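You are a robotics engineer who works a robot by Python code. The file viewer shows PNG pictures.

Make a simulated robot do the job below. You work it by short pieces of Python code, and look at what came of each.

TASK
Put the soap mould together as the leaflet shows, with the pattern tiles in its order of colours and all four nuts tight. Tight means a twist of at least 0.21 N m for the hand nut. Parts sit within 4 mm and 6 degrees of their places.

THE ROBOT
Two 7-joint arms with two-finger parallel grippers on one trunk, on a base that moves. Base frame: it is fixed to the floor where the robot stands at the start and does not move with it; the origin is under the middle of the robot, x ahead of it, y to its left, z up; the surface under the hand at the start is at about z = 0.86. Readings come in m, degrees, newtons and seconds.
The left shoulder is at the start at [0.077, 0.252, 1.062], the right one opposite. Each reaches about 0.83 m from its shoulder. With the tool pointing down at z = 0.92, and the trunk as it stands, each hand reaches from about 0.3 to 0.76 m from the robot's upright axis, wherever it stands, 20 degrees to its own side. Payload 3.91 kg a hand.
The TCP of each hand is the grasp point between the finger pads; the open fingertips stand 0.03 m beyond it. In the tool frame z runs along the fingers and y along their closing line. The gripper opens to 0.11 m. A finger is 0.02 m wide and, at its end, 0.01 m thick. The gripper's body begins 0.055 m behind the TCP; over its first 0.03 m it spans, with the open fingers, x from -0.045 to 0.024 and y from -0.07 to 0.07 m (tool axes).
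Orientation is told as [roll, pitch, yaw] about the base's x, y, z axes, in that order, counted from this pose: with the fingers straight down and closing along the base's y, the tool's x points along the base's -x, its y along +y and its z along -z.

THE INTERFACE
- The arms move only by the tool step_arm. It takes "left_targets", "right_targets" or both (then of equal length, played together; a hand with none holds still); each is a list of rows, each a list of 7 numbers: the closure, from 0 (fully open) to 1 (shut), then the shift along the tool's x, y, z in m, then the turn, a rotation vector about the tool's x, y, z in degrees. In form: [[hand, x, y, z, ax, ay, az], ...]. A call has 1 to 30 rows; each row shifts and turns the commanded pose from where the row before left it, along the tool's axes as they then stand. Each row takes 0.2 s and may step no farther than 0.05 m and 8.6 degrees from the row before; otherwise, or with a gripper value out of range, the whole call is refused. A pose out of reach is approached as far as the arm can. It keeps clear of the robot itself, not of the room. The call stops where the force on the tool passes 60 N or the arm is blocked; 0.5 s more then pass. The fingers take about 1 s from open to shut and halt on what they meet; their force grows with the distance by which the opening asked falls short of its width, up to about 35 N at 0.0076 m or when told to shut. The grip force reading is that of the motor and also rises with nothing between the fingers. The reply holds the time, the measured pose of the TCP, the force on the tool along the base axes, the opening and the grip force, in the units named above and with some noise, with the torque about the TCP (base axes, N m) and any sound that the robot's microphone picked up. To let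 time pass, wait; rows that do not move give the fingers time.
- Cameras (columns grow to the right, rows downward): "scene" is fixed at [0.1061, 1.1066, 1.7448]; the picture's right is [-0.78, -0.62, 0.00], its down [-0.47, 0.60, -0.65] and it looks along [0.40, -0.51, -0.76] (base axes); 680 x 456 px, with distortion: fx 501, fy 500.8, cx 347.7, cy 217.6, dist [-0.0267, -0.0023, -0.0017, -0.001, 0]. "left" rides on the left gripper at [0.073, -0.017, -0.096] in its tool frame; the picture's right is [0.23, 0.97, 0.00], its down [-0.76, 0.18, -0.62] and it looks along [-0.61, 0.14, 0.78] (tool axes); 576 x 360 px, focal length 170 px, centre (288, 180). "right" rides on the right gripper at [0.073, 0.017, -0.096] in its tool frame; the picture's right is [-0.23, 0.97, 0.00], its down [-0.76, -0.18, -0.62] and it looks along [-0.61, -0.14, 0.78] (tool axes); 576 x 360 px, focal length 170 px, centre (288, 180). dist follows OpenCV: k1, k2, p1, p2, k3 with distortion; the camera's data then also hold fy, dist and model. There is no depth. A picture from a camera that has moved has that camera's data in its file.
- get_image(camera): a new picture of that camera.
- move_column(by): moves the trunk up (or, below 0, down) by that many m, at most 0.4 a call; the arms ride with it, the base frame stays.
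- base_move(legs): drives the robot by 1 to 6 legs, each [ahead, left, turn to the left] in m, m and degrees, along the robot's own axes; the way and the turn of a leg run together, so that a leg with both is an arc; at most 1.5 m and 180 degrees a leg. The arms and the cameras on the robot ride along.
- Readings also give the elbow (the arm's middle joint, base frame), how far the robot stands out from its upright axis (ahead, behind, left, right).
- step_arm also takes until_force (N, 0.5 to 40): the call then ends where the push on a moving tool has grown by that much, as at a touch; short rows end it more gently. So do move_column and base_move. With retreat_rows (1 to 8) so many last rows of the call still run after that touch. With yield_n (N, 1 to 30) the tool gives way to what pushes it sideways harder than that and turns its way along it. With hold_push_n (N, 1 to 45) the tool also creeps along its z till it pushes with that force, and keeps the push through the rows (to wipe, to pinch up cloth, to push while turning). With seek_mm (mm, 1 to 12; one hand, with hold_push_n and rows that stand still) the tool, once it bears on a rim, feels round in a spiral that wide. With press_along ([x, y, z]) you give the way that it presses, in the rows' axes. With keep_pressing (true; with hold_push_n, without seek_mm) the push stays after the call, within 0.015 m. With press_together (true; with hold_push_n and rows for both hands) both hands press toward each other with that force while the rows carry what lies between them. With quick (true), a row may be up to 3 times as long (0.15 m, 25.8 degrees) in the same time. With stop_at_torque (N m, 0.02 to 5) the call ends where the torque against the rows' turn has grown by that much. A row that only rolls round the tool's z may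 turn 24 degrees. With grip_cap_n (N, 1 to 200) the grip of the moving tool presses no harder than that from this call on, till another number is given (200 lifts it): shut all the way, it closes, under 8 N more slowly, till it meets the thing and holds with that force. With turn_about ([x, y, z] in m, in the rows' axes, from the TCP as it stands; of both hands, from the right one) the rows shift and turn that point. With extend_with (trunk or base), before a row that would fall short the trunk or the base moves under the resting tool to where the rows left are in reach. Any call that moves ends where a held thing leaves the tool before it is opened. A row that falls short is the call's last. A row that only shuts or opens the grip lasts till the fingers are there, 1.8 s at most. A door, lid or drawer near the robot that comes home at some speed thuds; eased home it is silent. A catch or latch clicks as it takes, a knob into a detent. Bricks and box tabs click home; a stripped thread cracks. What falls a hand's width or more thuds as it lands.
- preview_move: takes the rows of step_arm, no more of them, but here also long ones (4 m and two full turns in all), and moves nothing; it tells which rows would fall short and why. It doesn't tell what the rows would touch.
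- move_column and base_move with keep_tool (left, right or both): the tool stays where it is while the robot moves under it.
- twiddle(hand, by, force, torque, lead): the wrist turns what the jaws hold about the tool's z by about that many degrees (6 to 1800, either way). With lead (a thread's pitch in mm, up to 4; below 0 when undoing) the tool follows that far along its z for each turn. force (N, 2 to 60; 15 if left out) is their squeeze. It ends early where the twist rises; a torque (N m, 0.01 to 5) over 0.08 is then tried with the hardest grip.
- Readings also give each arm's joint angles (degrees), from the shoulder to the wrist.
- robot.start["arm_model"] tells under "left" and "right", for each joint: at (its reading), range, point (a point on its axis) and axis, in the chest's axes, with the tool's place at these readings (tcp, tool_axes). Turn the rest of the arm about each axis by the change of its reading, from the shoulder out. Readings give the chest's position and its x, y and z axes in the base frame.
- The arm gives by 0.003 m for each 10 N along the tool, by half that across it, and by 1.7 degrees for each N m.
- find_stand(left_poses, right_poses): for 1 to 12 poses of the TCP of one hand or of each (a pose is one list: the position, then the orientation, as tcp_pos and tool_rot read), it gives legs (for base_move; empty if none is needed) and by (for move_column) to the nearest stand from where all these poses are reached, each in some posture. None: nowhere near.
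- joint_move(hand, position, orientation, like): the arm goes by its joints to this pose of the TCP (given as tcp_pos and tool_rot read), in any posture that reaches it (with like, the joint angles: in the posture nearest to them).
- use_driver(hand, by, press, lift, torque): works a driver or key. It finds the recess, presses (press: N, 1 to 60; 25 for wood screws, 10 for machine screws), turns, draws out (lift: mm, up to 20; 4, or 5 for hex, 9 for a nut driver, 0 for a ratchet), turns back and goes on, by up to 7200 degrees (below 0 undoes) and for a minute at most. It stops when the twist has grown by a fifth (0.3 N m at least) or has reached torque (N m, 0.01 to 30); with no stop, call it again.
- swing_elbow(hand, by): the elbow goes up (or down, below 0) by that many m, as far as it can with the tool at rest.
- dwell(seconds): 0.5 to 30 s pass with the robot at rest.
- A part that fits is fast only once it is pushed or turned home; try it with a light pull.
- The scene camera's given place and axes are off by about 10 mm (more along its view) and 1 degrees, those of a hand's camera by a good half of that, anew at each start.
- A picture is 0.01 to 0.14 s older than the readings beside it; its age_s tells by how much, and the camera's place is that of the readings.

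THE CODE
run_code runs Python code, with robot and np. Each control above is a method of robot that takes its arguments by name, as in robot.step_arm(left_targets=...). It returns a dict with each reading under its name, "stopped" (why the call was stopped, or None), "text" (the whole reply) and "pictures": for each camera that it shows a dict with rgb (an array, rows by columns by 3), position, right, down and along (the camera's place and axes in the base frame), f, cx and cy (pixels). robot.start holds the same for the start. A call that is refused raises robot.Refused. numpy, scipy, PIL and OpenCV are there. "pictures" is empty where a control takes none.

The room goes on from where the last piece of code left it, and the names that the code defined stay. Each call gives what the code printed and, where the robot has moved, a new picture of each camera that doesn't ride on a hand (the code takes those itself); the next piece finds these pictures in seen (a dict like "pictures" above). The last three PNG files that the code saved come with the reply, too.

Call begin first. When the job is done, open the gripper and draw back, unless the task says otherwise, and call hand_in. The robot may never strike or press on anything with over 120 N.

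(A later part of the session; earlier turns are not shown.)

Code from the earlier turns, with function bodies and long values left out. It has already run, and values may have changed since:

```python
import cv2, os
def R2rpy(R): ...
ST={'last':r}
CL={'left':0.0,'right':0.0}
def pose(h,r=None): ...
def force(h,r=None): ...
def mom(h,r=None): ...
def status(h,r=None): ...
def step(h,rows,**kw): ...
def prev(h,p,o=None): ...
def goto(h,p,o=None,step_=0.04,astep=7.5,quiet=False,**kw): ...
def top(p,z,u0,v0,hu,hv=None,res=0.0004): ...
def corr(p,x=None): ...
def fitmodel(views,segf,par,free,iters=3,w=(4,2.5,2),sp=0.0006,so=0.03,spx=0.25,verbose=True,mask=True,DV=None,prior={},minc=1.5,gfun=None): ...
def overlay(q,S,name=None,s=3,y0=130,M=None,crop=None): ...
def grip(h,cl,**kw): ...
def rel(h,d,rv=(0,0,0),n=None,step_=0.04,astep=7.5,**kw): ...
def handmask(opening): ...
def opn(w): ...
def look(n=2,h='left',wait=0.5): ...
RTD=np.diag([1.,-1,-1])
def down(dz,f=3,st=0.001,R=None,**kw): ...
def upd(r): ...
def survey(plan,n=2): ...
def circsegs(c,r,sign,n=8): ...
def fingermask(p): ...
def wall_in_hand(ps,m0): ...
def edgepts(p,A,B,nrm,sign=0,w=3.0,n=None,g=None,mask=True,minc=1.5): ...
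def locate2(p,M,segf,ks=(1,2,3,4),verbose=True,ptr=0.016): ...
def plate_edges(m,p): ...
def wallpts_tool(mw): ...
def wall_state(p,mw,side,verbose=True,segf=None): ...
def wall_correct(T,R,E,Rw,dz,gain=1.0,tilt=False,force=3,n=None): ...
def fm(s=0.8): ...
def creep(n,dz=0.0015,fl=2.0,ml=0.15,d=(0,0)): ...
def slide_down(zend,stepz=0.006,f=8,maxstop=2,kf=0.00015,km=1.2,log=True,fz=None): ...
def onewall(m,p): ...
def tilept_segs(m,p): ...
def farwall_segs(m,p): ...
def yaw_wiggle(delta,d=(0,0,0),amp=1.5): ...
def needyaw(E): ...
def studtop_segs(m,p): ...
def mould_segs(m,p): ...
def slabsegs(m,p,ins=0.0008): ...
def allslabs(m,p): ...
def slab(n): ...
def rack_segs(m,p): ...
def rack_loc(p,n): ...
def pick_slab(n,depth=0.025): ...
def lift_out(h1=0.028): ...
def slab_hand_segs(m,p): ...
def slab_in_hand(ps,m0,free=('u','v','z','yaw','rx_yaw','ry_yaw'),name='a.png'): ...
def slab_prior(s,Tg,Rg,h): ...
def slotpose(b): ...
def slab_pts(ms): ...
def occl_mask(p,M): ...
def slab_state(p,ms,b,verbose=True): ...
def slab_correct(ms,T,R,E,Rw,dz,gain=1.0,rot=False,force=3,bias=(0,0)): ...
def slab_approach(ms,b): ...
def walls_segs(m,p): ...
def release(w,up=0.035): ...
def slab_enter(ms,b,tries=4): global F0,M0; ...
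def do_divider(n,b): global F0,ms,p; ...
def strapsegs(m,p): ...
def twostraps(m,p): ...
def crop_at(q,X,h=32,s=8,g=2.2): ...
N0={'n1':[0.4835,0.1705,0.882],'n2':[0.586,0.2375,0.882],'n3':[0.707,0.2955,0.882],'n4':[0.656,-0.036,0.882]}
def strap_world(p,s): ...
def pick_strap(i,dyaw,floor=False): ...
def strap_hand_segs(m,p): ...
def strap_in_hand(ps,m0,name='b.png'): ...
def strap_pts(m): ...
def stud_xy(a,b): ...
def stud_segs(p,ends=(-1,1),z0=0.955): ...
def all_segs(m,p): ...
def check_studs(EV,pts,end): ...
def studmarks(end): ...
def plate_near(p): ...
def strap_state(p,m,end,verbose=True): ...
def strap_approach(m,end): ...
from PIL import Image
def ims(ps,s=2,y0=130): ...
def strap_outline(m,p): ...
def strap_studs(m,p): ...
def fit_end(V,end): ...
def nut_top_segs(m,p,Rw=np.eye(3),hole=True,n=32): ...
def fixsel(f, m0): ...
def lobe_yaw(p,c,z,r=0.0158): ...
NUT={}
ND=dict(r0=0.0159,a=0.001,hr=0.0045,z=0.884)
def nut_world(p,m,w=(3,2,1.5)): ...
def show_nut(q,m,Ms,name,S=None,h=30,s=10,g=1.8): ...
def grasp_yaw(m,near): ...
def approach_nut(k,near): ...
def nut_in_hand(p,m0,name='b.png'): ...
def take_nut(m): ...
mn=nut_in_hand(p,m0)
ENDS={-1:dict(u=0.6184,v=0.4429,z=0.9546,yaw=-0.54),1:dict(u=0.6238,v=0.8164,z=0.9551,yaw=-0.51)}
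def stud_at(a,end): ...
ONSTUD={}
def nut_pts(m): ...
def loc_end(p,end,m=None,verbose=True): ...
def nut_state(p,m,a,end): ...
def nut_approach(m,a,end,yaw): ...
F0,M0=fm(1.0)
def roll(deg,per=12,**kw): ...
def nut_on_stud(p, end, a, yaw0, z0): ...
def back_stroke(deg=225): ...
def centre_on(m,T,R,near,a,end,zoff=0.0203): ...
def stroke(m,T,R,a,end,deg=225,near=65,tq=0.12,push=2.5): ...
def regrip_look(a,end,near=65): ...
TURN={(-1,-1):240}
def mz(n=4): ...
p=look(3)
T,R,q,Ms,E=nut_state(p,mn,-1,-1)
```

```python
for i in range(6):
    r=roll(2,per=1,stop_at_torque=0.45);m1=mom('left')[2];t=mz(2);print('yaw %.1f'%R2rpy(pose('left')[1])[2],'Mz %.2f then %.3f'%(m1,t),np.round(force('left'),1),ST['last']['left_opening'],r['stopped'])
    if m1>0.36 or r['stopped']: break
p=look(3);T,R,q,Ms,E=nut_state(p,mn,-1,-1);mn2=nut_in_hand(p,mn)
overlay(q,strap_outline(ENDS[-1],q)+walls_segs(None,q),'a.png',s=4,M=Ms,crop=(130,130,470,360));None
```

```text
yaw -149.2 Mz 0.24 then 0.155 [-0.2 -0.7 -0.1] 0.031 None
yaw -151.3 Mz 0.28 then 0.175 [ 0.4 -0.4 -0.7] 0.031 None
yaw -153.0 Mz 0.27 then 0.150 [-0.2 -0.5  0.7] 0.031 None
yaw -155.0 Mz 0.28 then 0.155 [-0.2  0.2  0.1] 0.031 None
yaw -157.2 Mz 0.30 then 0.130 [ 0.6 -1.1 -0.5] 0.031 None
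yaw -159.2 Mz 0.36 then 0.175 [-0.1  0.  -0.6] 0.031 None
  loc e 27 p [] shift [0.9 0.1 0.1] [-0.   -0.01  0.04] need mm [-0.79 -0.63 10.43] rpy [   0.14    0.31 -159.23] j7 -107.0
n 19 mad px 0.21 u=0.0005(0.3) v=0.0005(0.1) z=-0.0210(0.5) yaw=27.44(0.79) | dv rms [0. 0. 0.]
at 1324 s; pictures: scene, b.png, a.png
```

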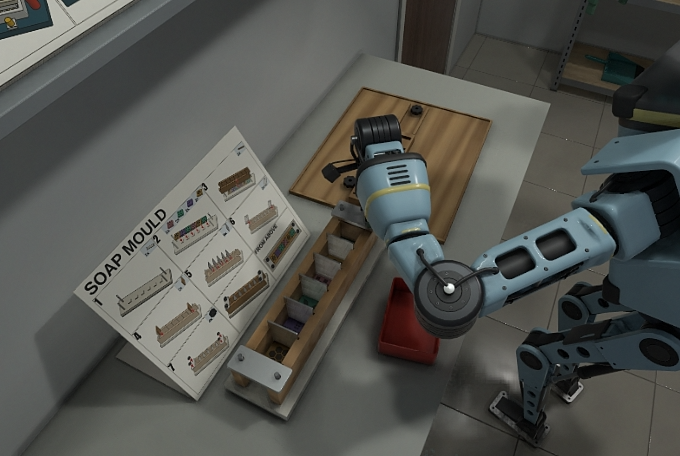

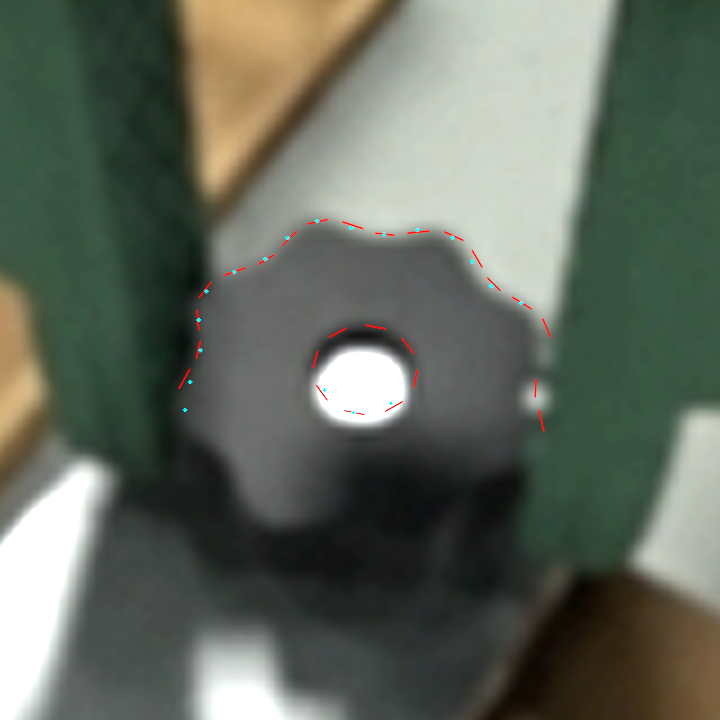

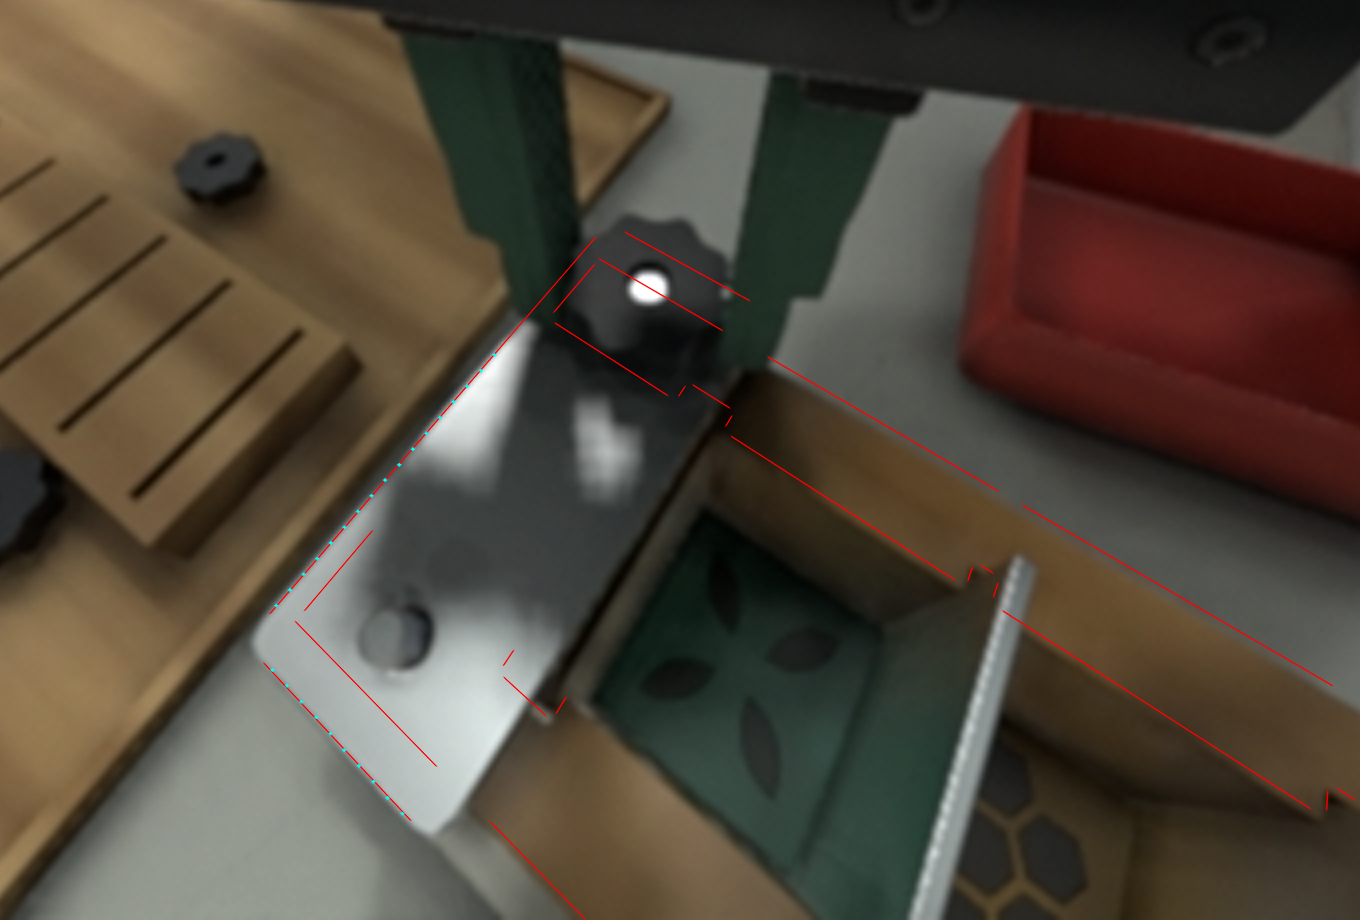

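```python
for i in range(4):
    r=roll(4,per=2,stop_at_torque=0.45);m1=mom('left')[2];print('yaw %.1f'%R2rpy(pose('left')[1])[2],'Mz %.2f'%(m1),np.round(force('left'),1),ST['last']['left_opening'],r['stopped'])
    if m1>0.37 or r['stopped']: break
p=look(2);mn2=nut_in_hand(p,mn2,None)
release(0.047)
status('left');print(ST['last']['left_joint angles'])
```

```text
yaw -162.8 Mz 0.28 [-0.2 -2.6 -0.5] 0.031 None
yaw -166.7 Mz 0.34 [ 0.1 -3.5 -0.3] 0.031 None
yaw -170.8 Mz 0.31 [ 2.6 -1.3  0.3] 0.031 None
yaw -174.5 Mz 0.30 [ 2.8  0.9 -0.3] 0.031 None
n 15 mad px 0.06 u=0.0003(0.3) v=0.0003(0.1) z=-0.0214(0.5) yaw=29.64(0.81) | dv rms [0. 0. 0.]
left p [0.5843 0.4444 1.0517] rpy [  -0.2    0.3 -175.6] F [ 0.2 -0.1 -0.7] M [-0.    0.04  0.02] open 0.0468 gf 0.1 | stop: None t 1330.2
[80.6, 70.0, -42.5, 107.5, 85.0, -110.2, -122.2]
at 1330 s; pictures: scene
```

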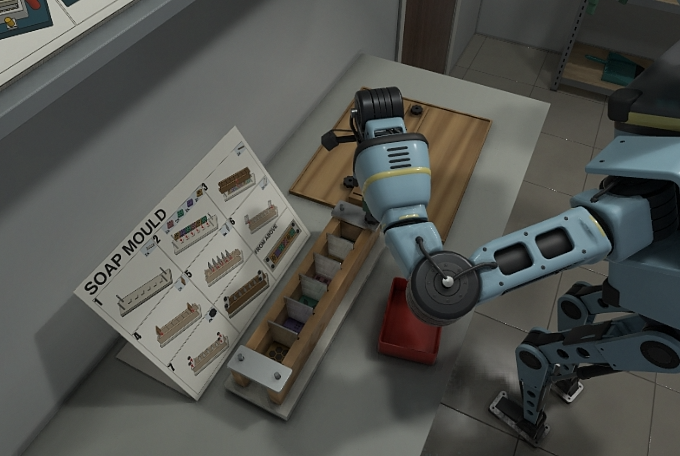

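```python
ONSTUD[(-1,-1)]=0.972
CL['left']=opn(0.085)
roll(-175,per=22.5)
goto('left',[0.50,0.43,1.05],[0,0,0],quiet=True)
print(prev('left',[0.50,0.43,0.965],[0,-38,0])['text'][:300])
goto('left',[0.50,0.43,1.02],[0,-38,0],quiet=True)
goto('left',[0.505,0.43,0.96],[0,-38,0],step_=0.02,until_force=5)
p=look(4);q=corr(p);SIDE=[p]
a_=crop_at(q,stud_at(-1,-1)-[0,0,0.008],h=36,s=12,g=1.6)
Image.fromarray(a_).save('a.png');print(q['position'],ST['last']['left_joint angles'])
Image.fromarray(cv2.resize(p['rgb'][::-1,::-1],None,fx=2,fy=2,interpolation=cv2.INTER_CUBIC)).save('b.png')
```

```text
left hand would fall short: row 5, 6 (row 5: joint 4 at its end (1 is at the shoulder); short by 0.01 m and 4.0 degrees; the last pose is in reach with the trunk moved by 0.05 m; with extend_with the robot looks for a place from which the rows are in reach)
   >> left hand out of reach, approached as far as the arm can: row 5 (row 5: joint 4 at its end (1 is at the shoulder); short by 0.004 m and 5.0 degrees)
   >> left hand out of reach, approached as far as the arm can: row 1 (row 1: joint 4 at its end (1 is at the shoulder); short by 0.014 m and 2.0 degrees)
left p [0.5045 0.4314 1.0256] rpy [  0.2 -27.    0.1] F [-0.3  0.2 -0.9] M [ 0.01  0.02 -0.01] open 0.0847 gf 0.1 | stop: None t 1335.1
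[0.3974 0.4168 1.0767] [68.6, 89.6, -45.3, 143.7, 65.2, -84.7, 76.1]
at 1336 s; pictures: scene, a.png, b.png
```

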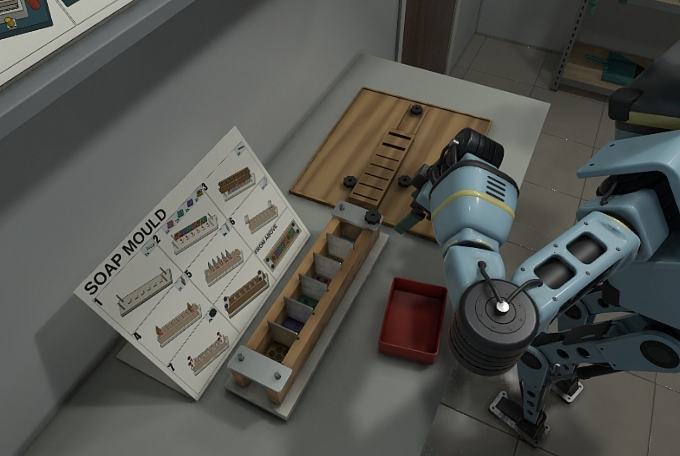

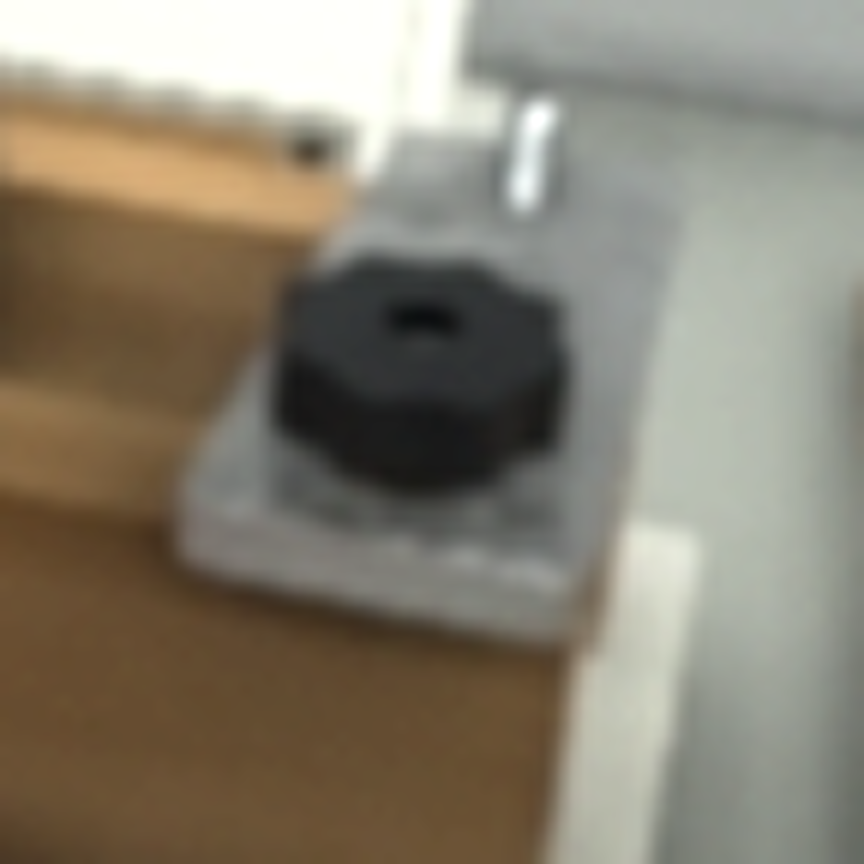

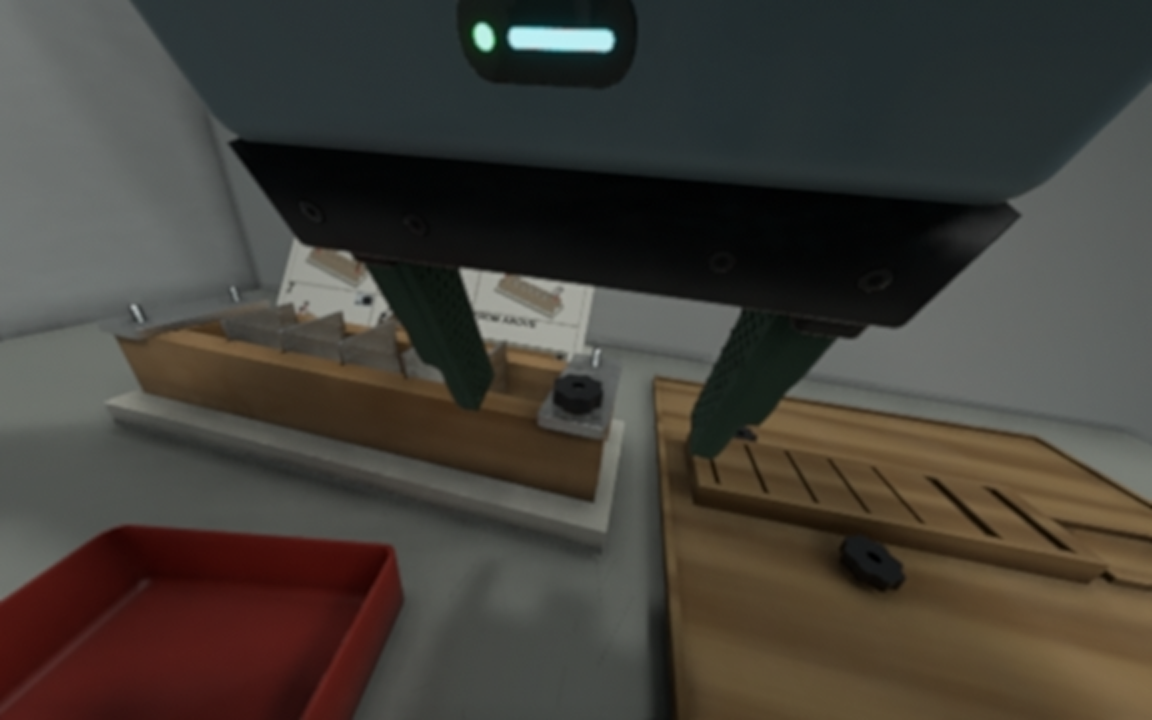

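```python
goto('left',[0.55,0.36,1.05],[0,0,0])
print(ST['last']['left_joint angles'])
for yw in (60,90):
  for P in ([0.60,0.365,1.03],):
    print(yw,prev('left',P,[0,-35,yw])['text'][:400])
```

```text
left p [0.5492 0.3566 1.0525] rpy [ 0.2  0.  -0.3] F [ 0.5 -0.  -2. ] M [-0.03 -0.01  0.  ] open 0.0847 gf 0.1 | stop: None t 1336.9
[89.3, 61.2, -51.8, 114.5, 87.6, -111.1, 70.0]
60 every row is in reach
90 every row is in reach
at 1337 s; pictures: scene
```

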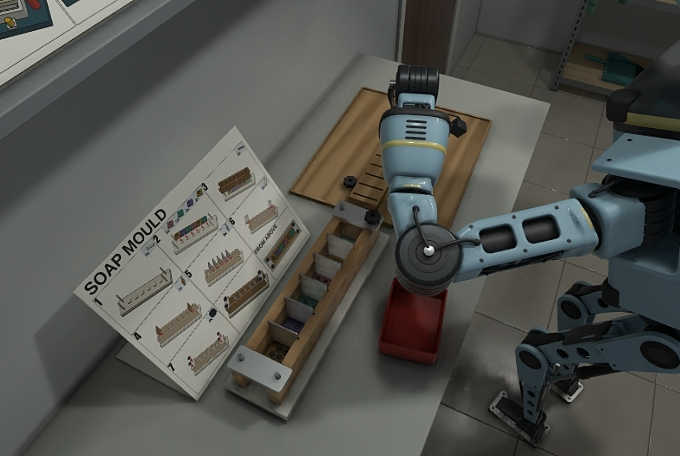

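```python
goto('left',[0.585,0.36,1.04],[0,-38,80])
print(prev('left',[0.585,0.36,0.955],[0,-38,80])['text'][:300])
goto('left',[0.585,0.36,0.955],[0,-38,80],step_=0.02,until_force=5)
p=look(4);q=corr(p);SIDE=[p]
a_=crop_at(q,stud_at(-1,-1)-[0,0,0.008],h=36,s=12,g=1.6)
Image.fromarray(a_).save('a.png');print(q['position'],ST['last']['left_joint angles'])
Image.fromarray(cv2.resize(p['rgb'][::-1,::-1],None,fx=2,fy=2,interpolation=cv2.INTER_CUBIC)).save('b.png')
```

```text
left p [0.5836 0.3614 1.0367] rpy [ -0.4 -38.   80.3] F [-0.2  0.4  0.4] M [-0.04 -0.01  0.01] open 0.0847 gf 0.0 | stop: None t 1339.9
every row is in reach
left p [0.5828 0.3607 0.9575] rpy [  0.2 -37.7  79.9] F [ 0.3 -0.1 -0.2] M [ 0.03  0.   -0.02] open 0.0847 gf 0.2 | stop: None t 1343.5
[0.5774 0.2465 0.9885] [122.8, 42.1, -120.8, 102.0, 80.9, -101.3, 159.2]
at 1344 s; pictures: scene, a.png, b.png
```

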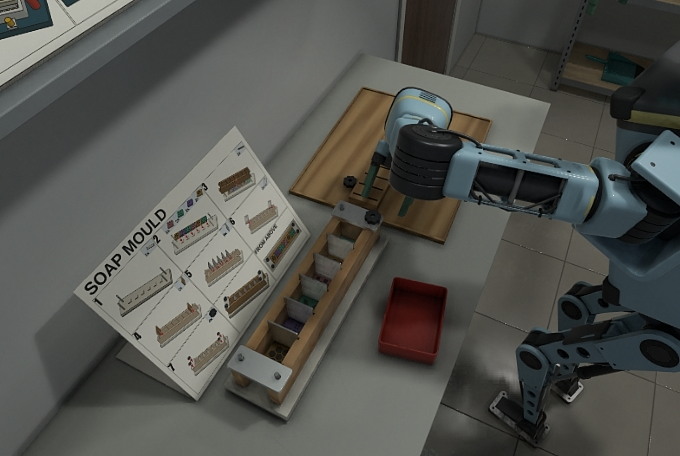

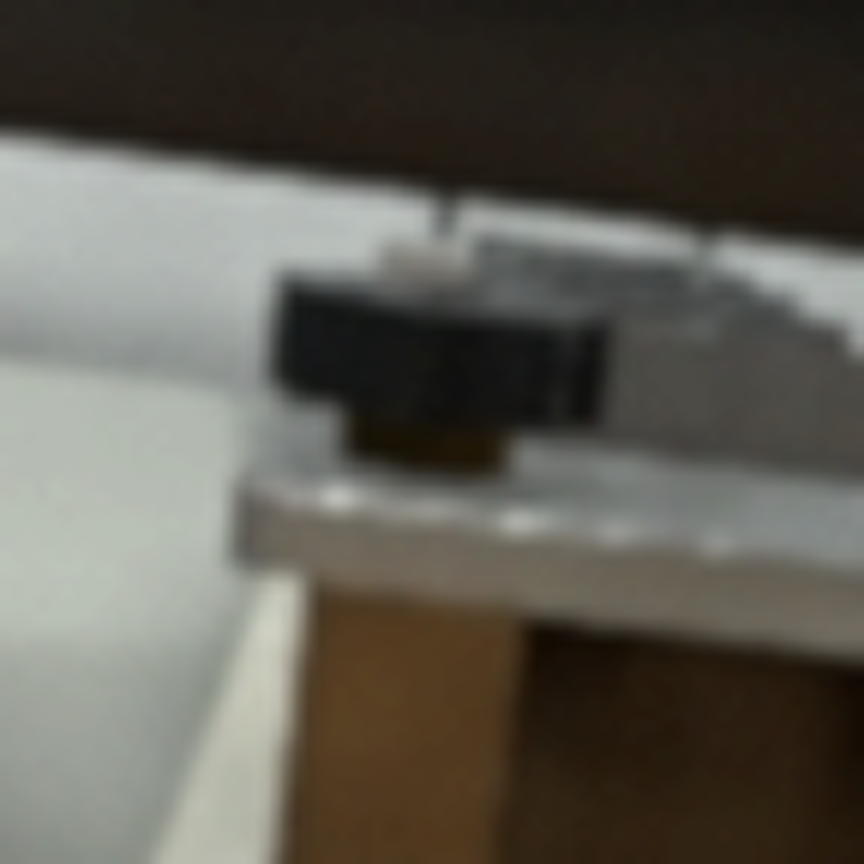

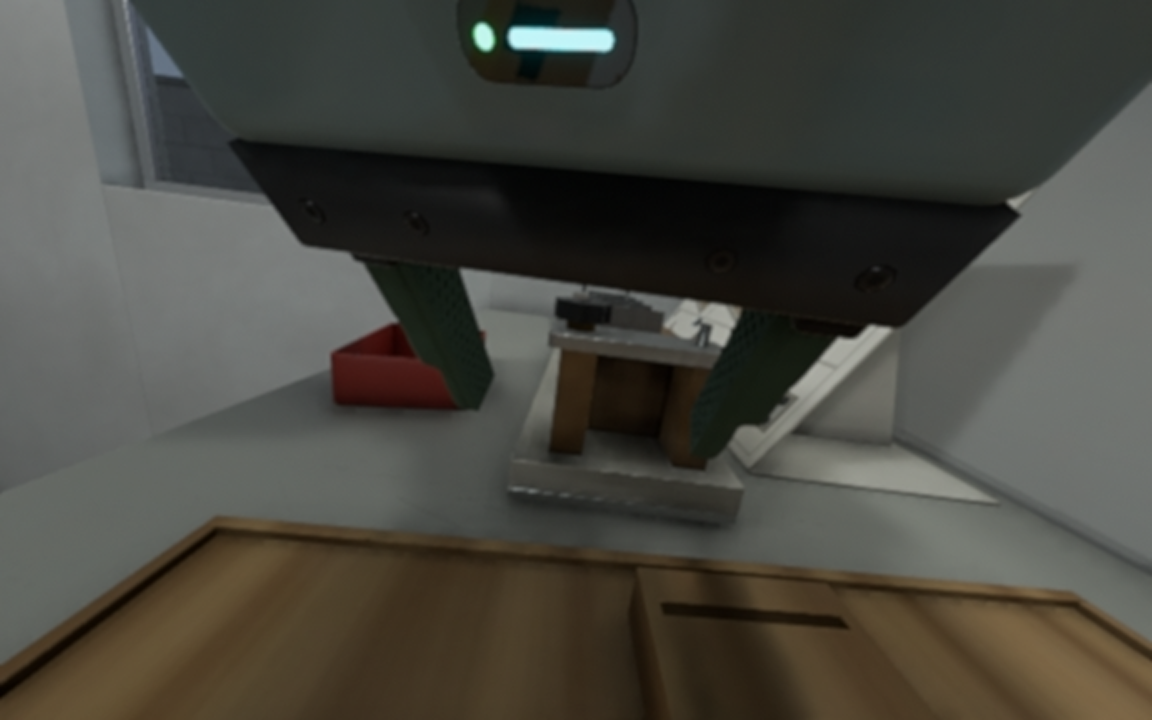

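```python
goto('left',[0.585,0.35,1.04],[0,-38,80],step_=0.03,quiet=True)
goto('left',[0.585,0.30,1.04],[0,0,22.6]);print(ST['last']['left_joint angles'])
m,T,R,zg=approach_nut('n2',20)
```

```text
left p [0.5852 0.2997 1.04  ] rpy [-0.2 -0.1 22.9] F [-0.3 -0.8  1. ] M [-0.02 -0.01  0.03] open 0.0847 gf 0.0 | stop: None t 1347.8
[126.8, 53.8, -103.6, 103.4, 98.6, -86.9, 92.2]
seen off [ 0.24 -0.45  0.49] 21
[ 0.92 -1.03 11.22] [-0.36  0.3  22.77] 21.59 24
[0.93 0.21 1.56] [-0.33  0.33 22.8 ] 20.77 24
[-0.3  -0.46  0.26] [-0.32  0.33 22.77] 23.24 22
at 1355 s; pictures: scene, a.png
```

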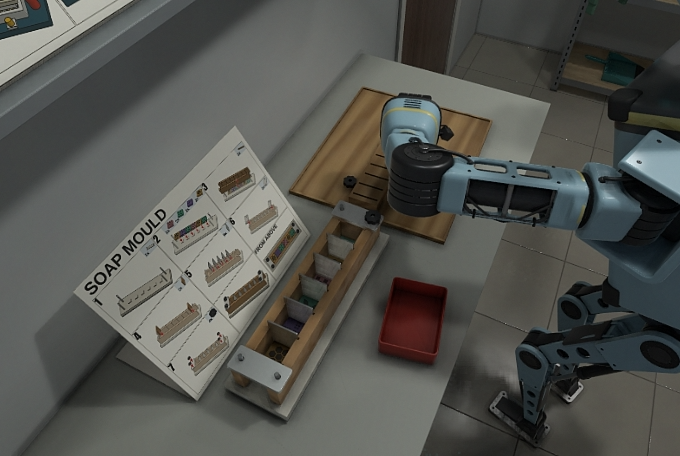

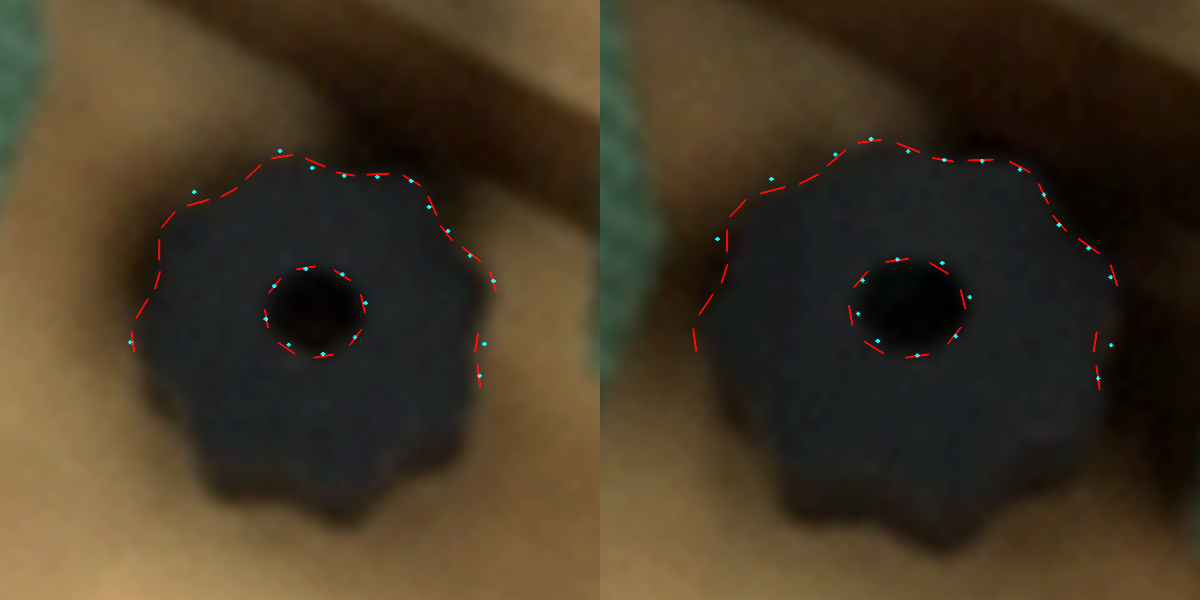

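```python
m0=take_nut(m)
p=look(3);mn=nut_in_hand(p,m0);status('left')
goto('left',[0.62,0.36,1.06],[0,0,45],quiet=True)
p,T,R,q,Ms,E=nut_approach(mn,1,-1,65)
print(ST['last']['left_joint angles'])
```

```text
left p [0.5852 0.2367 0.9033] rpy [-0.3  0.3 22.8] F [ 1.2 -0.2 -0.7] M [-0.02  0.02 -0.04] open 0.0314 gf 34.7 | stop: None t 1355.5
z0 -0.019511399983943356
n 22 mad px 0.09 u=-0.0007(0.3) v=0.0000(0.1) z=-0.0195(0.4) yaw=22.42(0.74) | dv rms [0. 0. 0.]
left p [0.584  0.2367 1.0409] rpy [-0.3  0.3 22.8] F [-0.6 -0.1 -0.8] M [0.01 0.03 0.  ] open 0.0314 gf 35.0 | stop: None t 1359.2
  loc e 4 p [] shift [ 0.7 -0.4 -0.1] [-0.01 -0.01 -0.  ] need mm [ -1.13  -1.48 -13.28] rpy [-0.21 -0.16 64.92] j7 108.8
  loc e 5 p [] shift [ 0.3 -0.1 -0. ] [-0.   -0.01 -0.  ] need mm [-0.67  0.81 -7.81] rpy [-0.2  -0.17 64.92] j7 109.2
  loc e 3 p [] shift [-0.  -0.4 -0.2] [-0.01 -0.    0.  ] need mm [ 1.52 -0.25 -4.85] rpy [-0.19 -0.15 64.88] j7 109.3
  loc e 3 p [] shift [-0.  -0.1 -0.1] [-0. -0.  0.] need mm [-0.61  0.06 -1.02] rpy [-0.22 -0.11 64.93] j7 109.2
[125.7, 65.9, -107.8, 90.2, 95.6, -85.1, 109.2]
at 1367 s; pictures: scene, b.png, a.png
```

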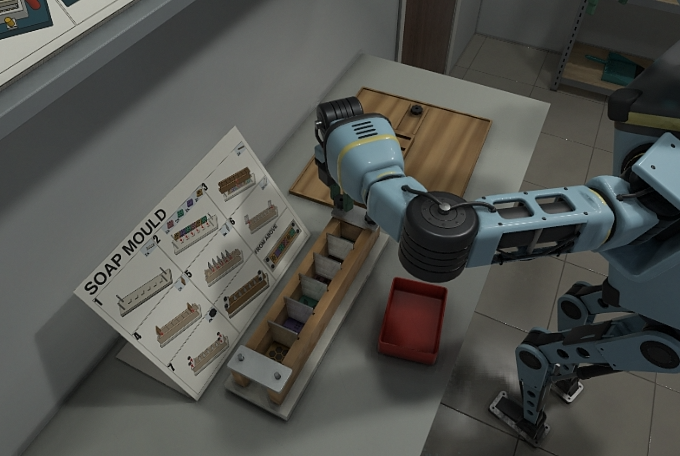

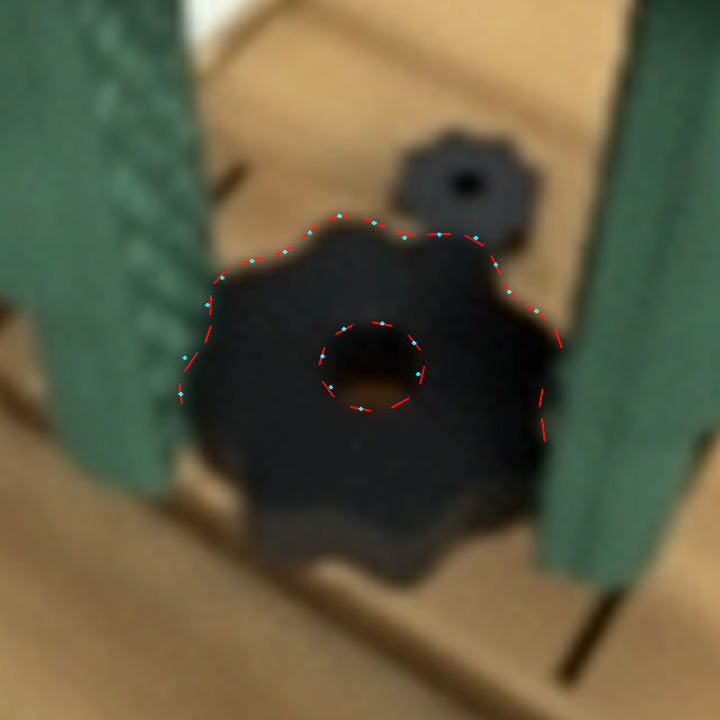

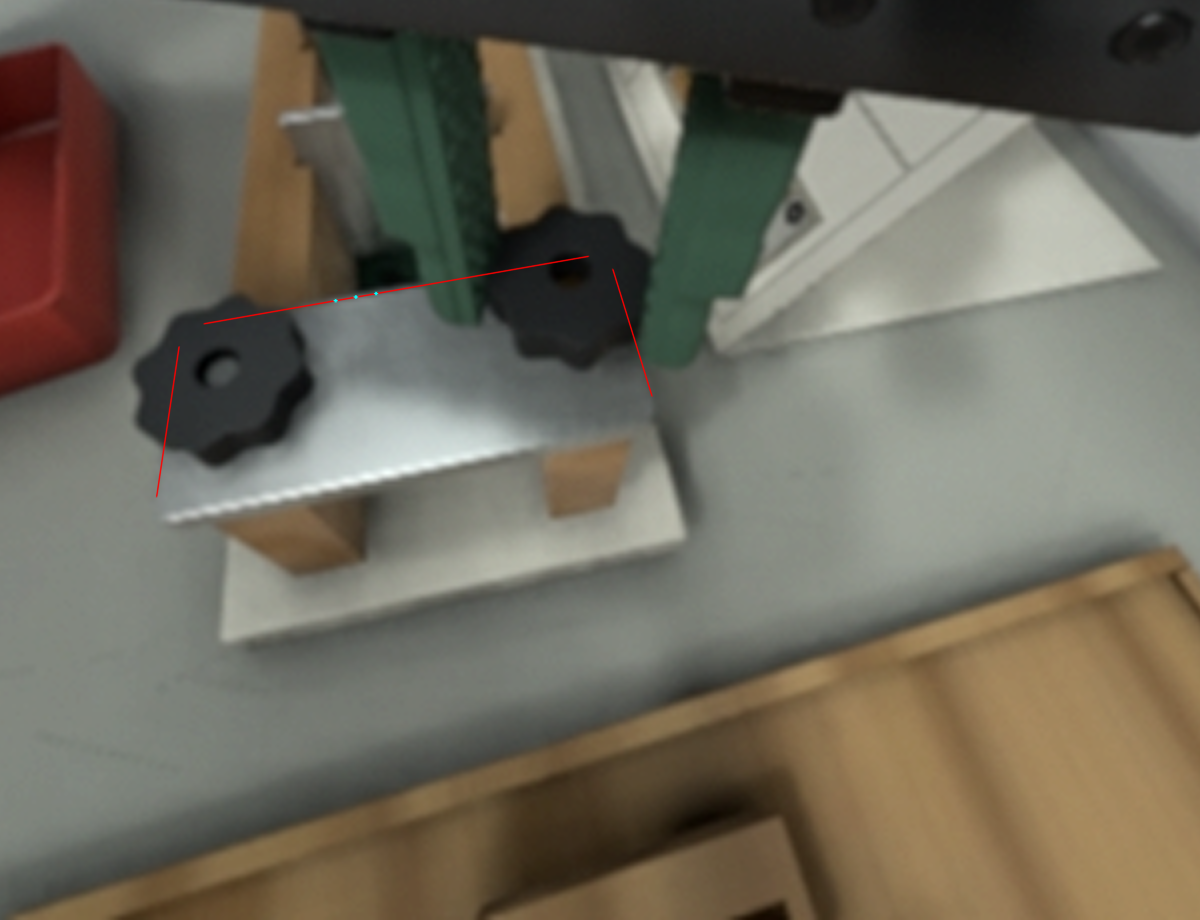

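```python
def set_nut(m,a,end):
    global F0,M0
    F0,M0=fm(1.0)
    r=down(0.007,3,0.001);F,Mm=fm(0.6);print('dF',np.round(F-F0,1),'z %.4f'%pose('left')[0][2],bool(r['stopped']))
    dF=F-F0;lat=np.clip(np.where(np.abs(dF[:2])>1.2,dF[:2],0)*0.00025,-0.0007,0.0007)
    r=rel('left',[lat[0],lat[1],-0.008],step_=0.001,until_force=3);F,Mm=fm(0.6);print('dF',np.round(F-F0,1),'z %.4f'%pose('left')[0][2],bool(r['stopped']))
    p=look();return nut_state(p,m,a,end)
T,R,q,Ms,E=set_nut(mn,1,-1)
```

```text
dF [ 0.1  2.  -0.5] z 0.9970 False
dF [2.8 1.6 1.1] z 0.9972 True
  loc e 3 p [] shift [-0.  -1.1 -0.5] [-0.02 -0.    0.  ] need mm [-0.33  0.61  7.5 ] rpy [-0.31 -0.27 64.88] j7 109.4
at 1373 s; pictures: scene
```

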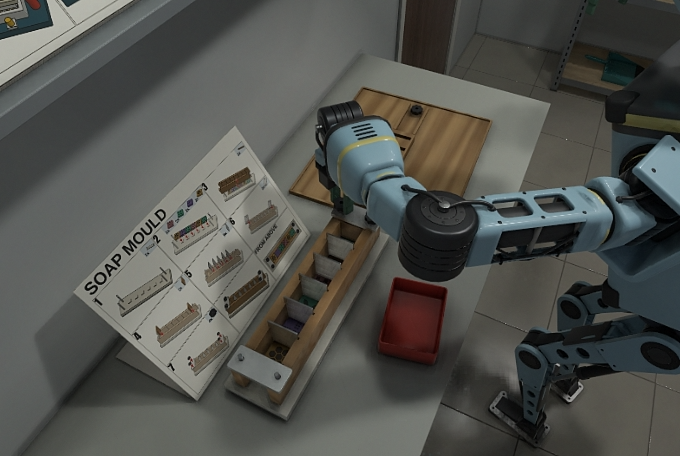

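```python
def start_thread(m,a,end):
    F,Mm=fm(0.6);dF=F-F0;lat=np.clip(np.where(np.abs(dF[:2])>1.2,dF[:2],0)*0.00022,-0.0007,0.0007)
    if np.any(lat): rel('left',[lat[0],lat[1],0],n=1)
    r=step('left',[[1.0,0,0,0,0,0,0]]*4,hold_push_n=3);status('left')
    ta=[float(x) for x in RTD.T@np.array([m['u'],m['v'],0])];tot=0
    for i in range(3):
        r=roll(75,hold_push_n=3,stop_at_torque=0.12,turn_about=ta);status('left');tot+=75
        if r['stopped']: break
    TURN[(a,end)]=tot;return r
r=start_thread(mn,1,-1)
if not r['stopped']: m,T,R=regrip_look(1,-1)
print(ST['last']['left_joint angles'])
```

```text
left p [0.6543 0.4419 0.9972] rpy [-0.3 -0.2 64.9] F [ 0.6 -1.1  3. ] M [-0.   -0.02  0.  ] open 0.0314 gf 34.6 | stop: None t 1374.6
left p [0.6534 0.4428 0.9964] rpy [ -0.2  -0.3 -10.1] F [ 1.1 -0.6  2.7] M [ 0.04 -0.02  0.05] open 0.0314 gf 35.4 | stop: None t 1376.5
left p [0.654  0.4441 0.9955] rpy [ -0.   -0.1 -85.4] F [ 1.5 -1.4  3.4] M [-0.01 -0.06  0.01] open 0.0314 gf 35.0 | stop: None t 1378.3
left p [0.6567 0.4418 0.995 ] rpy [   0.     0.1 -160.1] F [3.3 0.6 2.5] M [-0.    0.04  0.05] open 0.0314 gf 35.2 | stop: None t 1380.2
{'u': 0.6541, 'v': 0.4426, 'z': 0.9748} T-nut mm [-0.06  0.03 19.81] [-0.19 -0.28 64.92] 65.1 22
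[114.5, 66.9, -93.0, 90.4, 90.7, -89.2, 109.4]
at 1384 s; pictures: scene, a.png
```

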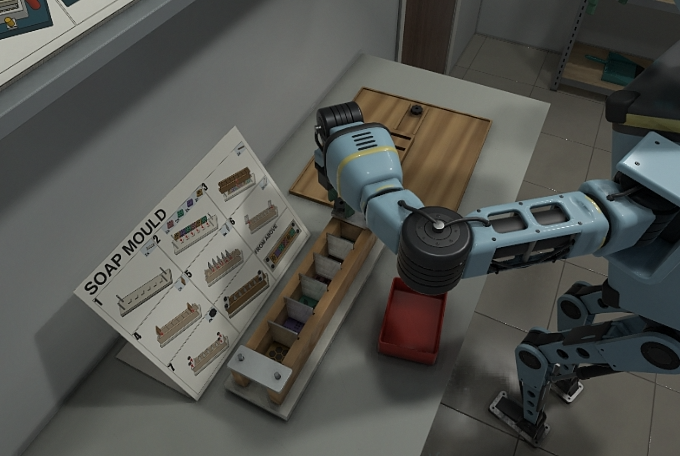

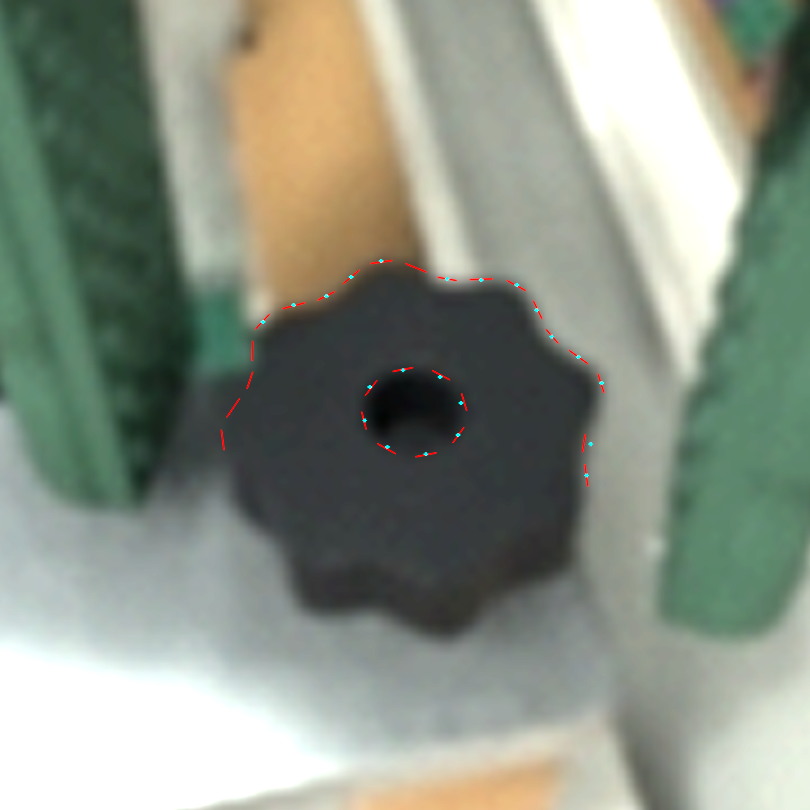

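```python
def run_down(m,T,R,a,end,nmax=6):
    for i in range(nmax):
        r,d,y1=stroke(m,T,R,a,end);TURN[(a,end)]+=d
        m,T,R=regrip_look(a,end)
        if r['stopped']: break
    print(TURN,ST['last']['left_joint angles'])
    return m,T,R,r
m,T,R,r=run_down(m,T,R,1,-1)
```

```text
grip 0.0315 F [-0.   0.3 -0.5] M [0.   0.02 0.  ] z 0.9948
left p [0.6552 0.4429 0.9946] rpy [   0.     0.  -159.9] F [0.2 0.1 2.6] M [0.04 0.01 0.02] open 0.0312 gf 35.1 | stop: None t 1389.8
{'u': 0.6549, 'v': 0.4424, 'z': 0.9742} T-nut mm [-0.    0.25 18.53] [-0.24  0.3  65.03] 65.2 21
  grip 0.0312 F [-0.8  0.5 -0.7] M [-0.    0.04  0.02] z 0.9948
left p [0.6559 0.4434 0.9939] rpy [   0.     0.  -160.4] F [-0.1  0.3  2.3] M [ 0.01 -0.01  0.03] open 0.0312 gf 35.2 | stop: None t 1399.2
{'u': 0.6547, 'v': 0.4423, 'z': 0.9738} T-nut mm [ 0.7  -0.   18.71] [-0.12 -0.16 64.98] 65.4 21
  grip 0.0317 F [ 0.9 -0.2  0.4] M [-0.01 -0.05  0.  ] z 0.9940
left p [0.6547 0.4429 0.994 ] rpy [   0.2   -0.1 -160.2] F [-0.3  0.5  0.2] M [-0.   -0.05  0.05] open 0.0317 gf 35.0 | stop: None t 1408.6
{'u': 0.6544, 'v': 0.4419, 'z': 0.9732} T-nut mm [-0.08  0.33 17.92] [-0.09 -0.32 64.89] 65.1 20
  grip 0.0319 F [ 0.7  0.6 -1.2] M [-0.02  0.02  0.  ] z 0.9951
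left p [0.6551 0.4429 0.9948] rpy [   0.1    0.  -113.3] F [-0.2  0.7 -0.2] M [ 0.01  0.01 -0.13] open 0.0319 gf 34.8 | stop: stopped in row 16 (left hand): the torque grew by the amount asked; the commanded pose is now the measured one t 1417.8
{'u': 0.6546, 'v': 0.4416, 'z': 0.9733} T-nut mm [ 0.59  1.44 20.86] [-0.05  0.28 66.88] 66.7 21
{(-1, -1): np.float64(1078.8000000000002), (1, -1): np.float64(1078.7)} [81.7, 61.6, -46.3, 90.2, 75.7, -105.6, 109.2]
at 1421 s; pictures: scene, a.png
```

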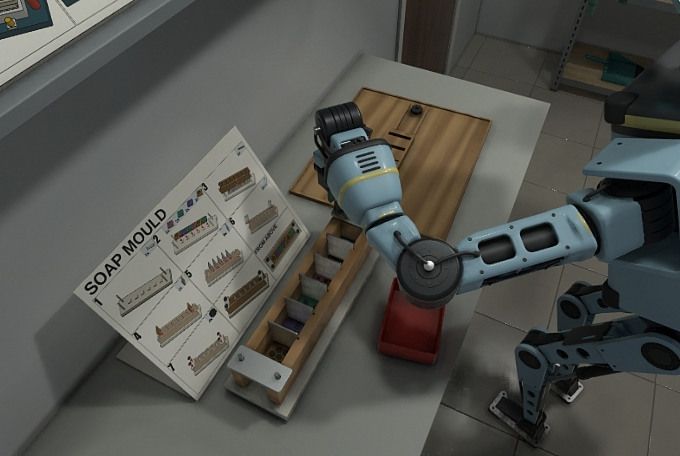

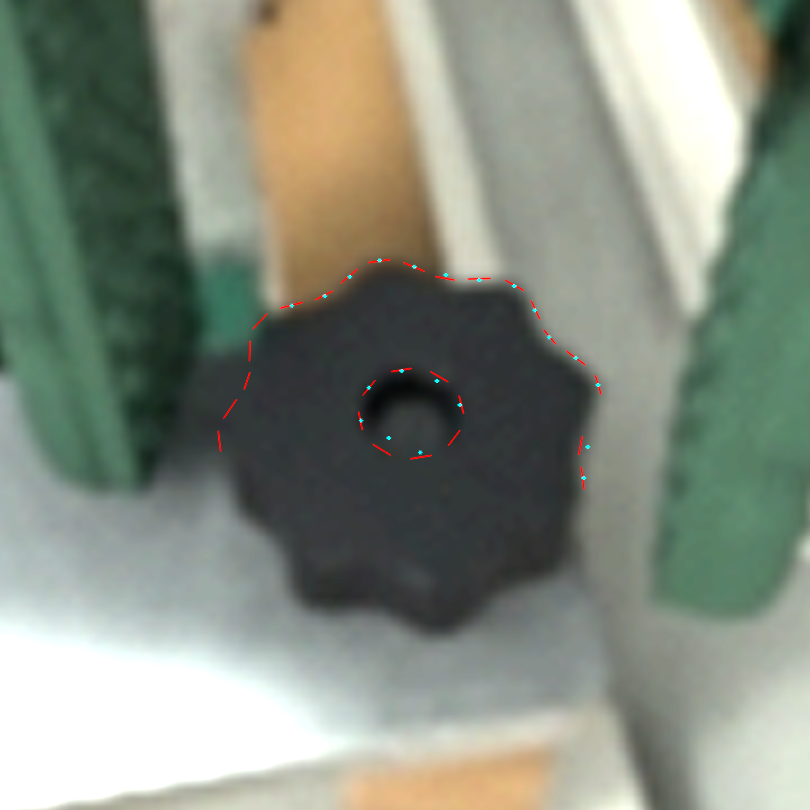

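```python
TQLOG={}
def tighten(m,T,R,a,end,target=0.315,maxdeg=110,near=65):
    r=centre_on(m,T,R,near,a,end,zoff=0.0195)
    if r['stopped']: status('left');raise Exception('touch')
    z0=mz(3)
    r=grip('left',1.0);F,Mm=fm(0.5);print('zero %.3f grip'%z0,r['left_opening'],'F',np.round(F,1))
    p=look();h0=nut_in_hand(p,dict(ND,u=0.,v=0.,z=-0.0195,yaw=22.5),None)
    L=[]
    for i in range(int(maxdeg/4)):
        r=roll(4,per=2,stop_at_torque=0.45);L.append(mom('left')[2])
        if r['stopped'] or (len(L)>=4 and np.mean(L[-4:])>=target) or L[-1]>0.45: break
    print('Mz',np.round(L,2).tolist(),'deg',4*len(L),r['stopped']);status('left')
    p=look();h1=nut_in_hand(p,dict(h0,yaw=h0['yaw']+3),'b.png');print('slip deg %.1f'%(h1['yaw']-h0['yaw']))
    TQLOG.setdefault((a,end),[]).append(L);return L
L=tighten(m,T,R,1,-1)
```

```text
zero -0.013 grip 0.0316 F [-0.4 -0.   2.8]
n 19 mad px 0.14 u=-0.0006(0.4) v=0.0002(0.1) z=-0.0197(0.5) yaw=22.70(0.80) | dv rms [0. 0. 0.]
Mz [0.13, 0.15, 0.15, 0.19, 0.18, 0.16, 0.19, 0.24, 0.23, 0.27, 0.27, 0.29, 0.26, 0.29, 0.3, 0.32, 0.33, 0.33] deg 72 None
left p [0.6542 0.4427 0.9925] rpy [ 0.1  0.2 -4.5] F [-1.7  2.  -0.1] M [-0.02  0.    0.33] open 0.0314 gf 34.8 | stop: None t 1436.4
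n 19 mad px 0.13 u=0.0001(0.4) v=0.0002(0.1) z=-0.0200(0.5) yaw=28.90(0.81) | dv rms [0. 0. 0.]
slip deg 6.2
at 1437 s; pictures: scene, b.png
```

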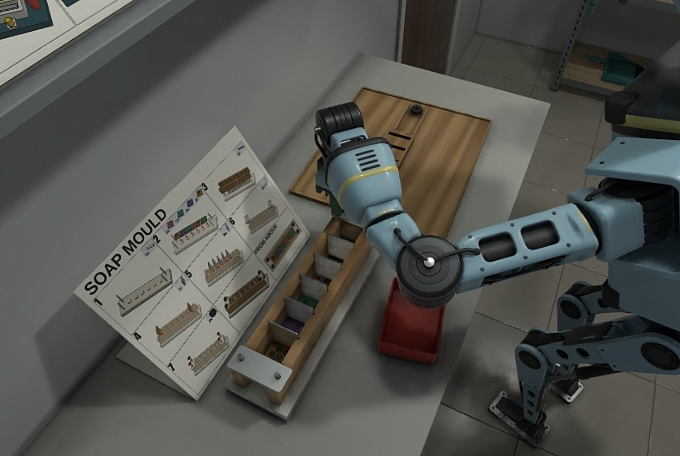

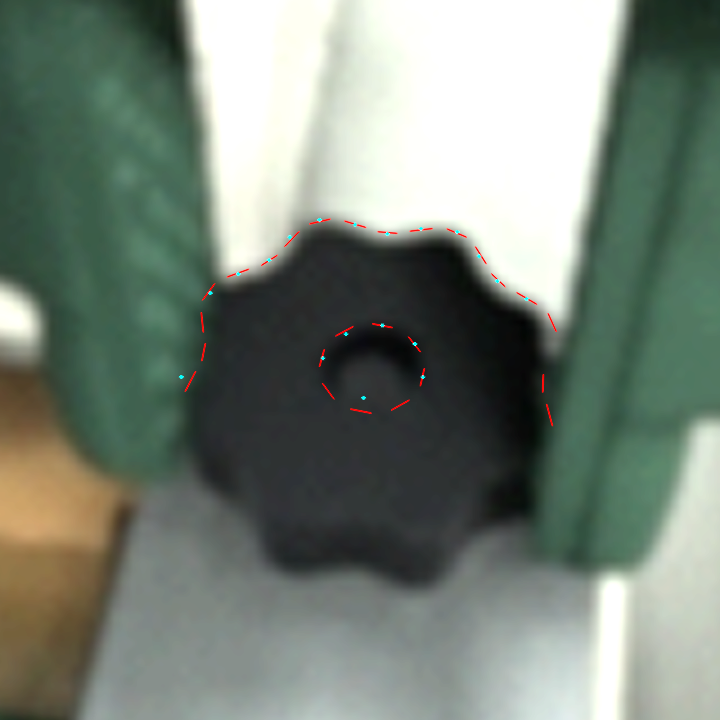

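```python
release(0.047);ONSTUD[(1,-1)]=0.972
CL['left']=opn(0.07)
n=np.array(N0['n3'])
goto('left',[0.68,0.34,1.05],[0,0,0],quiet=True)
plan=[([n[0]+0.045,n[1],0.97],[0,0,0]),([n[0],n[1],0.955],[0,0,0]),([n[0],n[1],0.955],[0,0,-70])]
V3=survey(plan,3)
def fit_nut(V,k):
    m=dict(ND,u=N0[k][0],v=N0[k][1],yaw=0)
    m,_,_,_=fitmodel(V,lambda m,p:circsegs(np.array([m['u'],m['v'],m['z']]),m['hr'],0),m,['u','v'],w=(4,3,2),mask=handmask(V[0]['open']),minc=0.7)
    best=None
    def f(m,p): return [None if s is None else (s[0],s[1],s[2],0) for s in nut_top_segs(m,p)]
    for y in (0,11,22,33):
        mm=dict(m,yaw=y);mm,dv,cams,Mm=fitmodel(V,fixsel(f,mm),mm,['u','v','yaw'],w=(2.5,2,1.5),mask=handmask(V[0]['open']),minc=0.7)
        sc=sum(len(x) for x in Mm)
        if best is None or sc>best[0]: best=(sc,mm,cams,Mm)
    _,m,cams,Mm=best
    I=[show_nut(c,m,M_,None,h=50,s=6,g=1.6) for c,M_ in zip(cams,Mm)];Image.fromarray(np.hstack(I)).save('a.png')
    return m
NUT['n3']=fit_nut(V3,'n3');print(NUT['n3'])
tp=top(corr(V3[0]),0.886,0.70,0.2955,0.06,0.07,0.0002)
Image.fromarray(np.clip(np.asarray(tp)*1.8,0,255).astype(np.uint8)).save('b.png')
```

```text
n 24 mad px 0.11 u=0.7047(0.4) v=0.2951(0.4) | dv rms [0.27 0.2  0.13]
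n 80 mad px 0.13 u=0.7047(0.4) v=0.2952(0.4) yaw=-0.42(0.46) | dv rms [0.26 0.24 0.46]
n 80 mad px 0.11 u=0.7047(0.4) v=0.2951(0.4) yaw=-0.45(0.46) | dv rms [0.26 0.21 0.53]
n 63 mad px 0.33 u=0.7046(0.4) v=0.2951(0.4) yaw=17.50(0.70) | dv rms [0.34 0.24 0.18]
n 78 mad px 0.14 u=0.7047(0.4) v=0.2952(0.4) yaw=44.53(0.46) | dv rms [0.25 0.23 0.49]
{'r0': 0.0159, 'a': 0.001, 'hr': 0.0045, 'z': 0.884, 'u': np.float64(0.7047087068356506), 'v': np.float64(0.2951662208932468), 'yaw': np.float64(-0.41839848628466275)}
at 1447 s; pictures: scene, a.png, b.png
```

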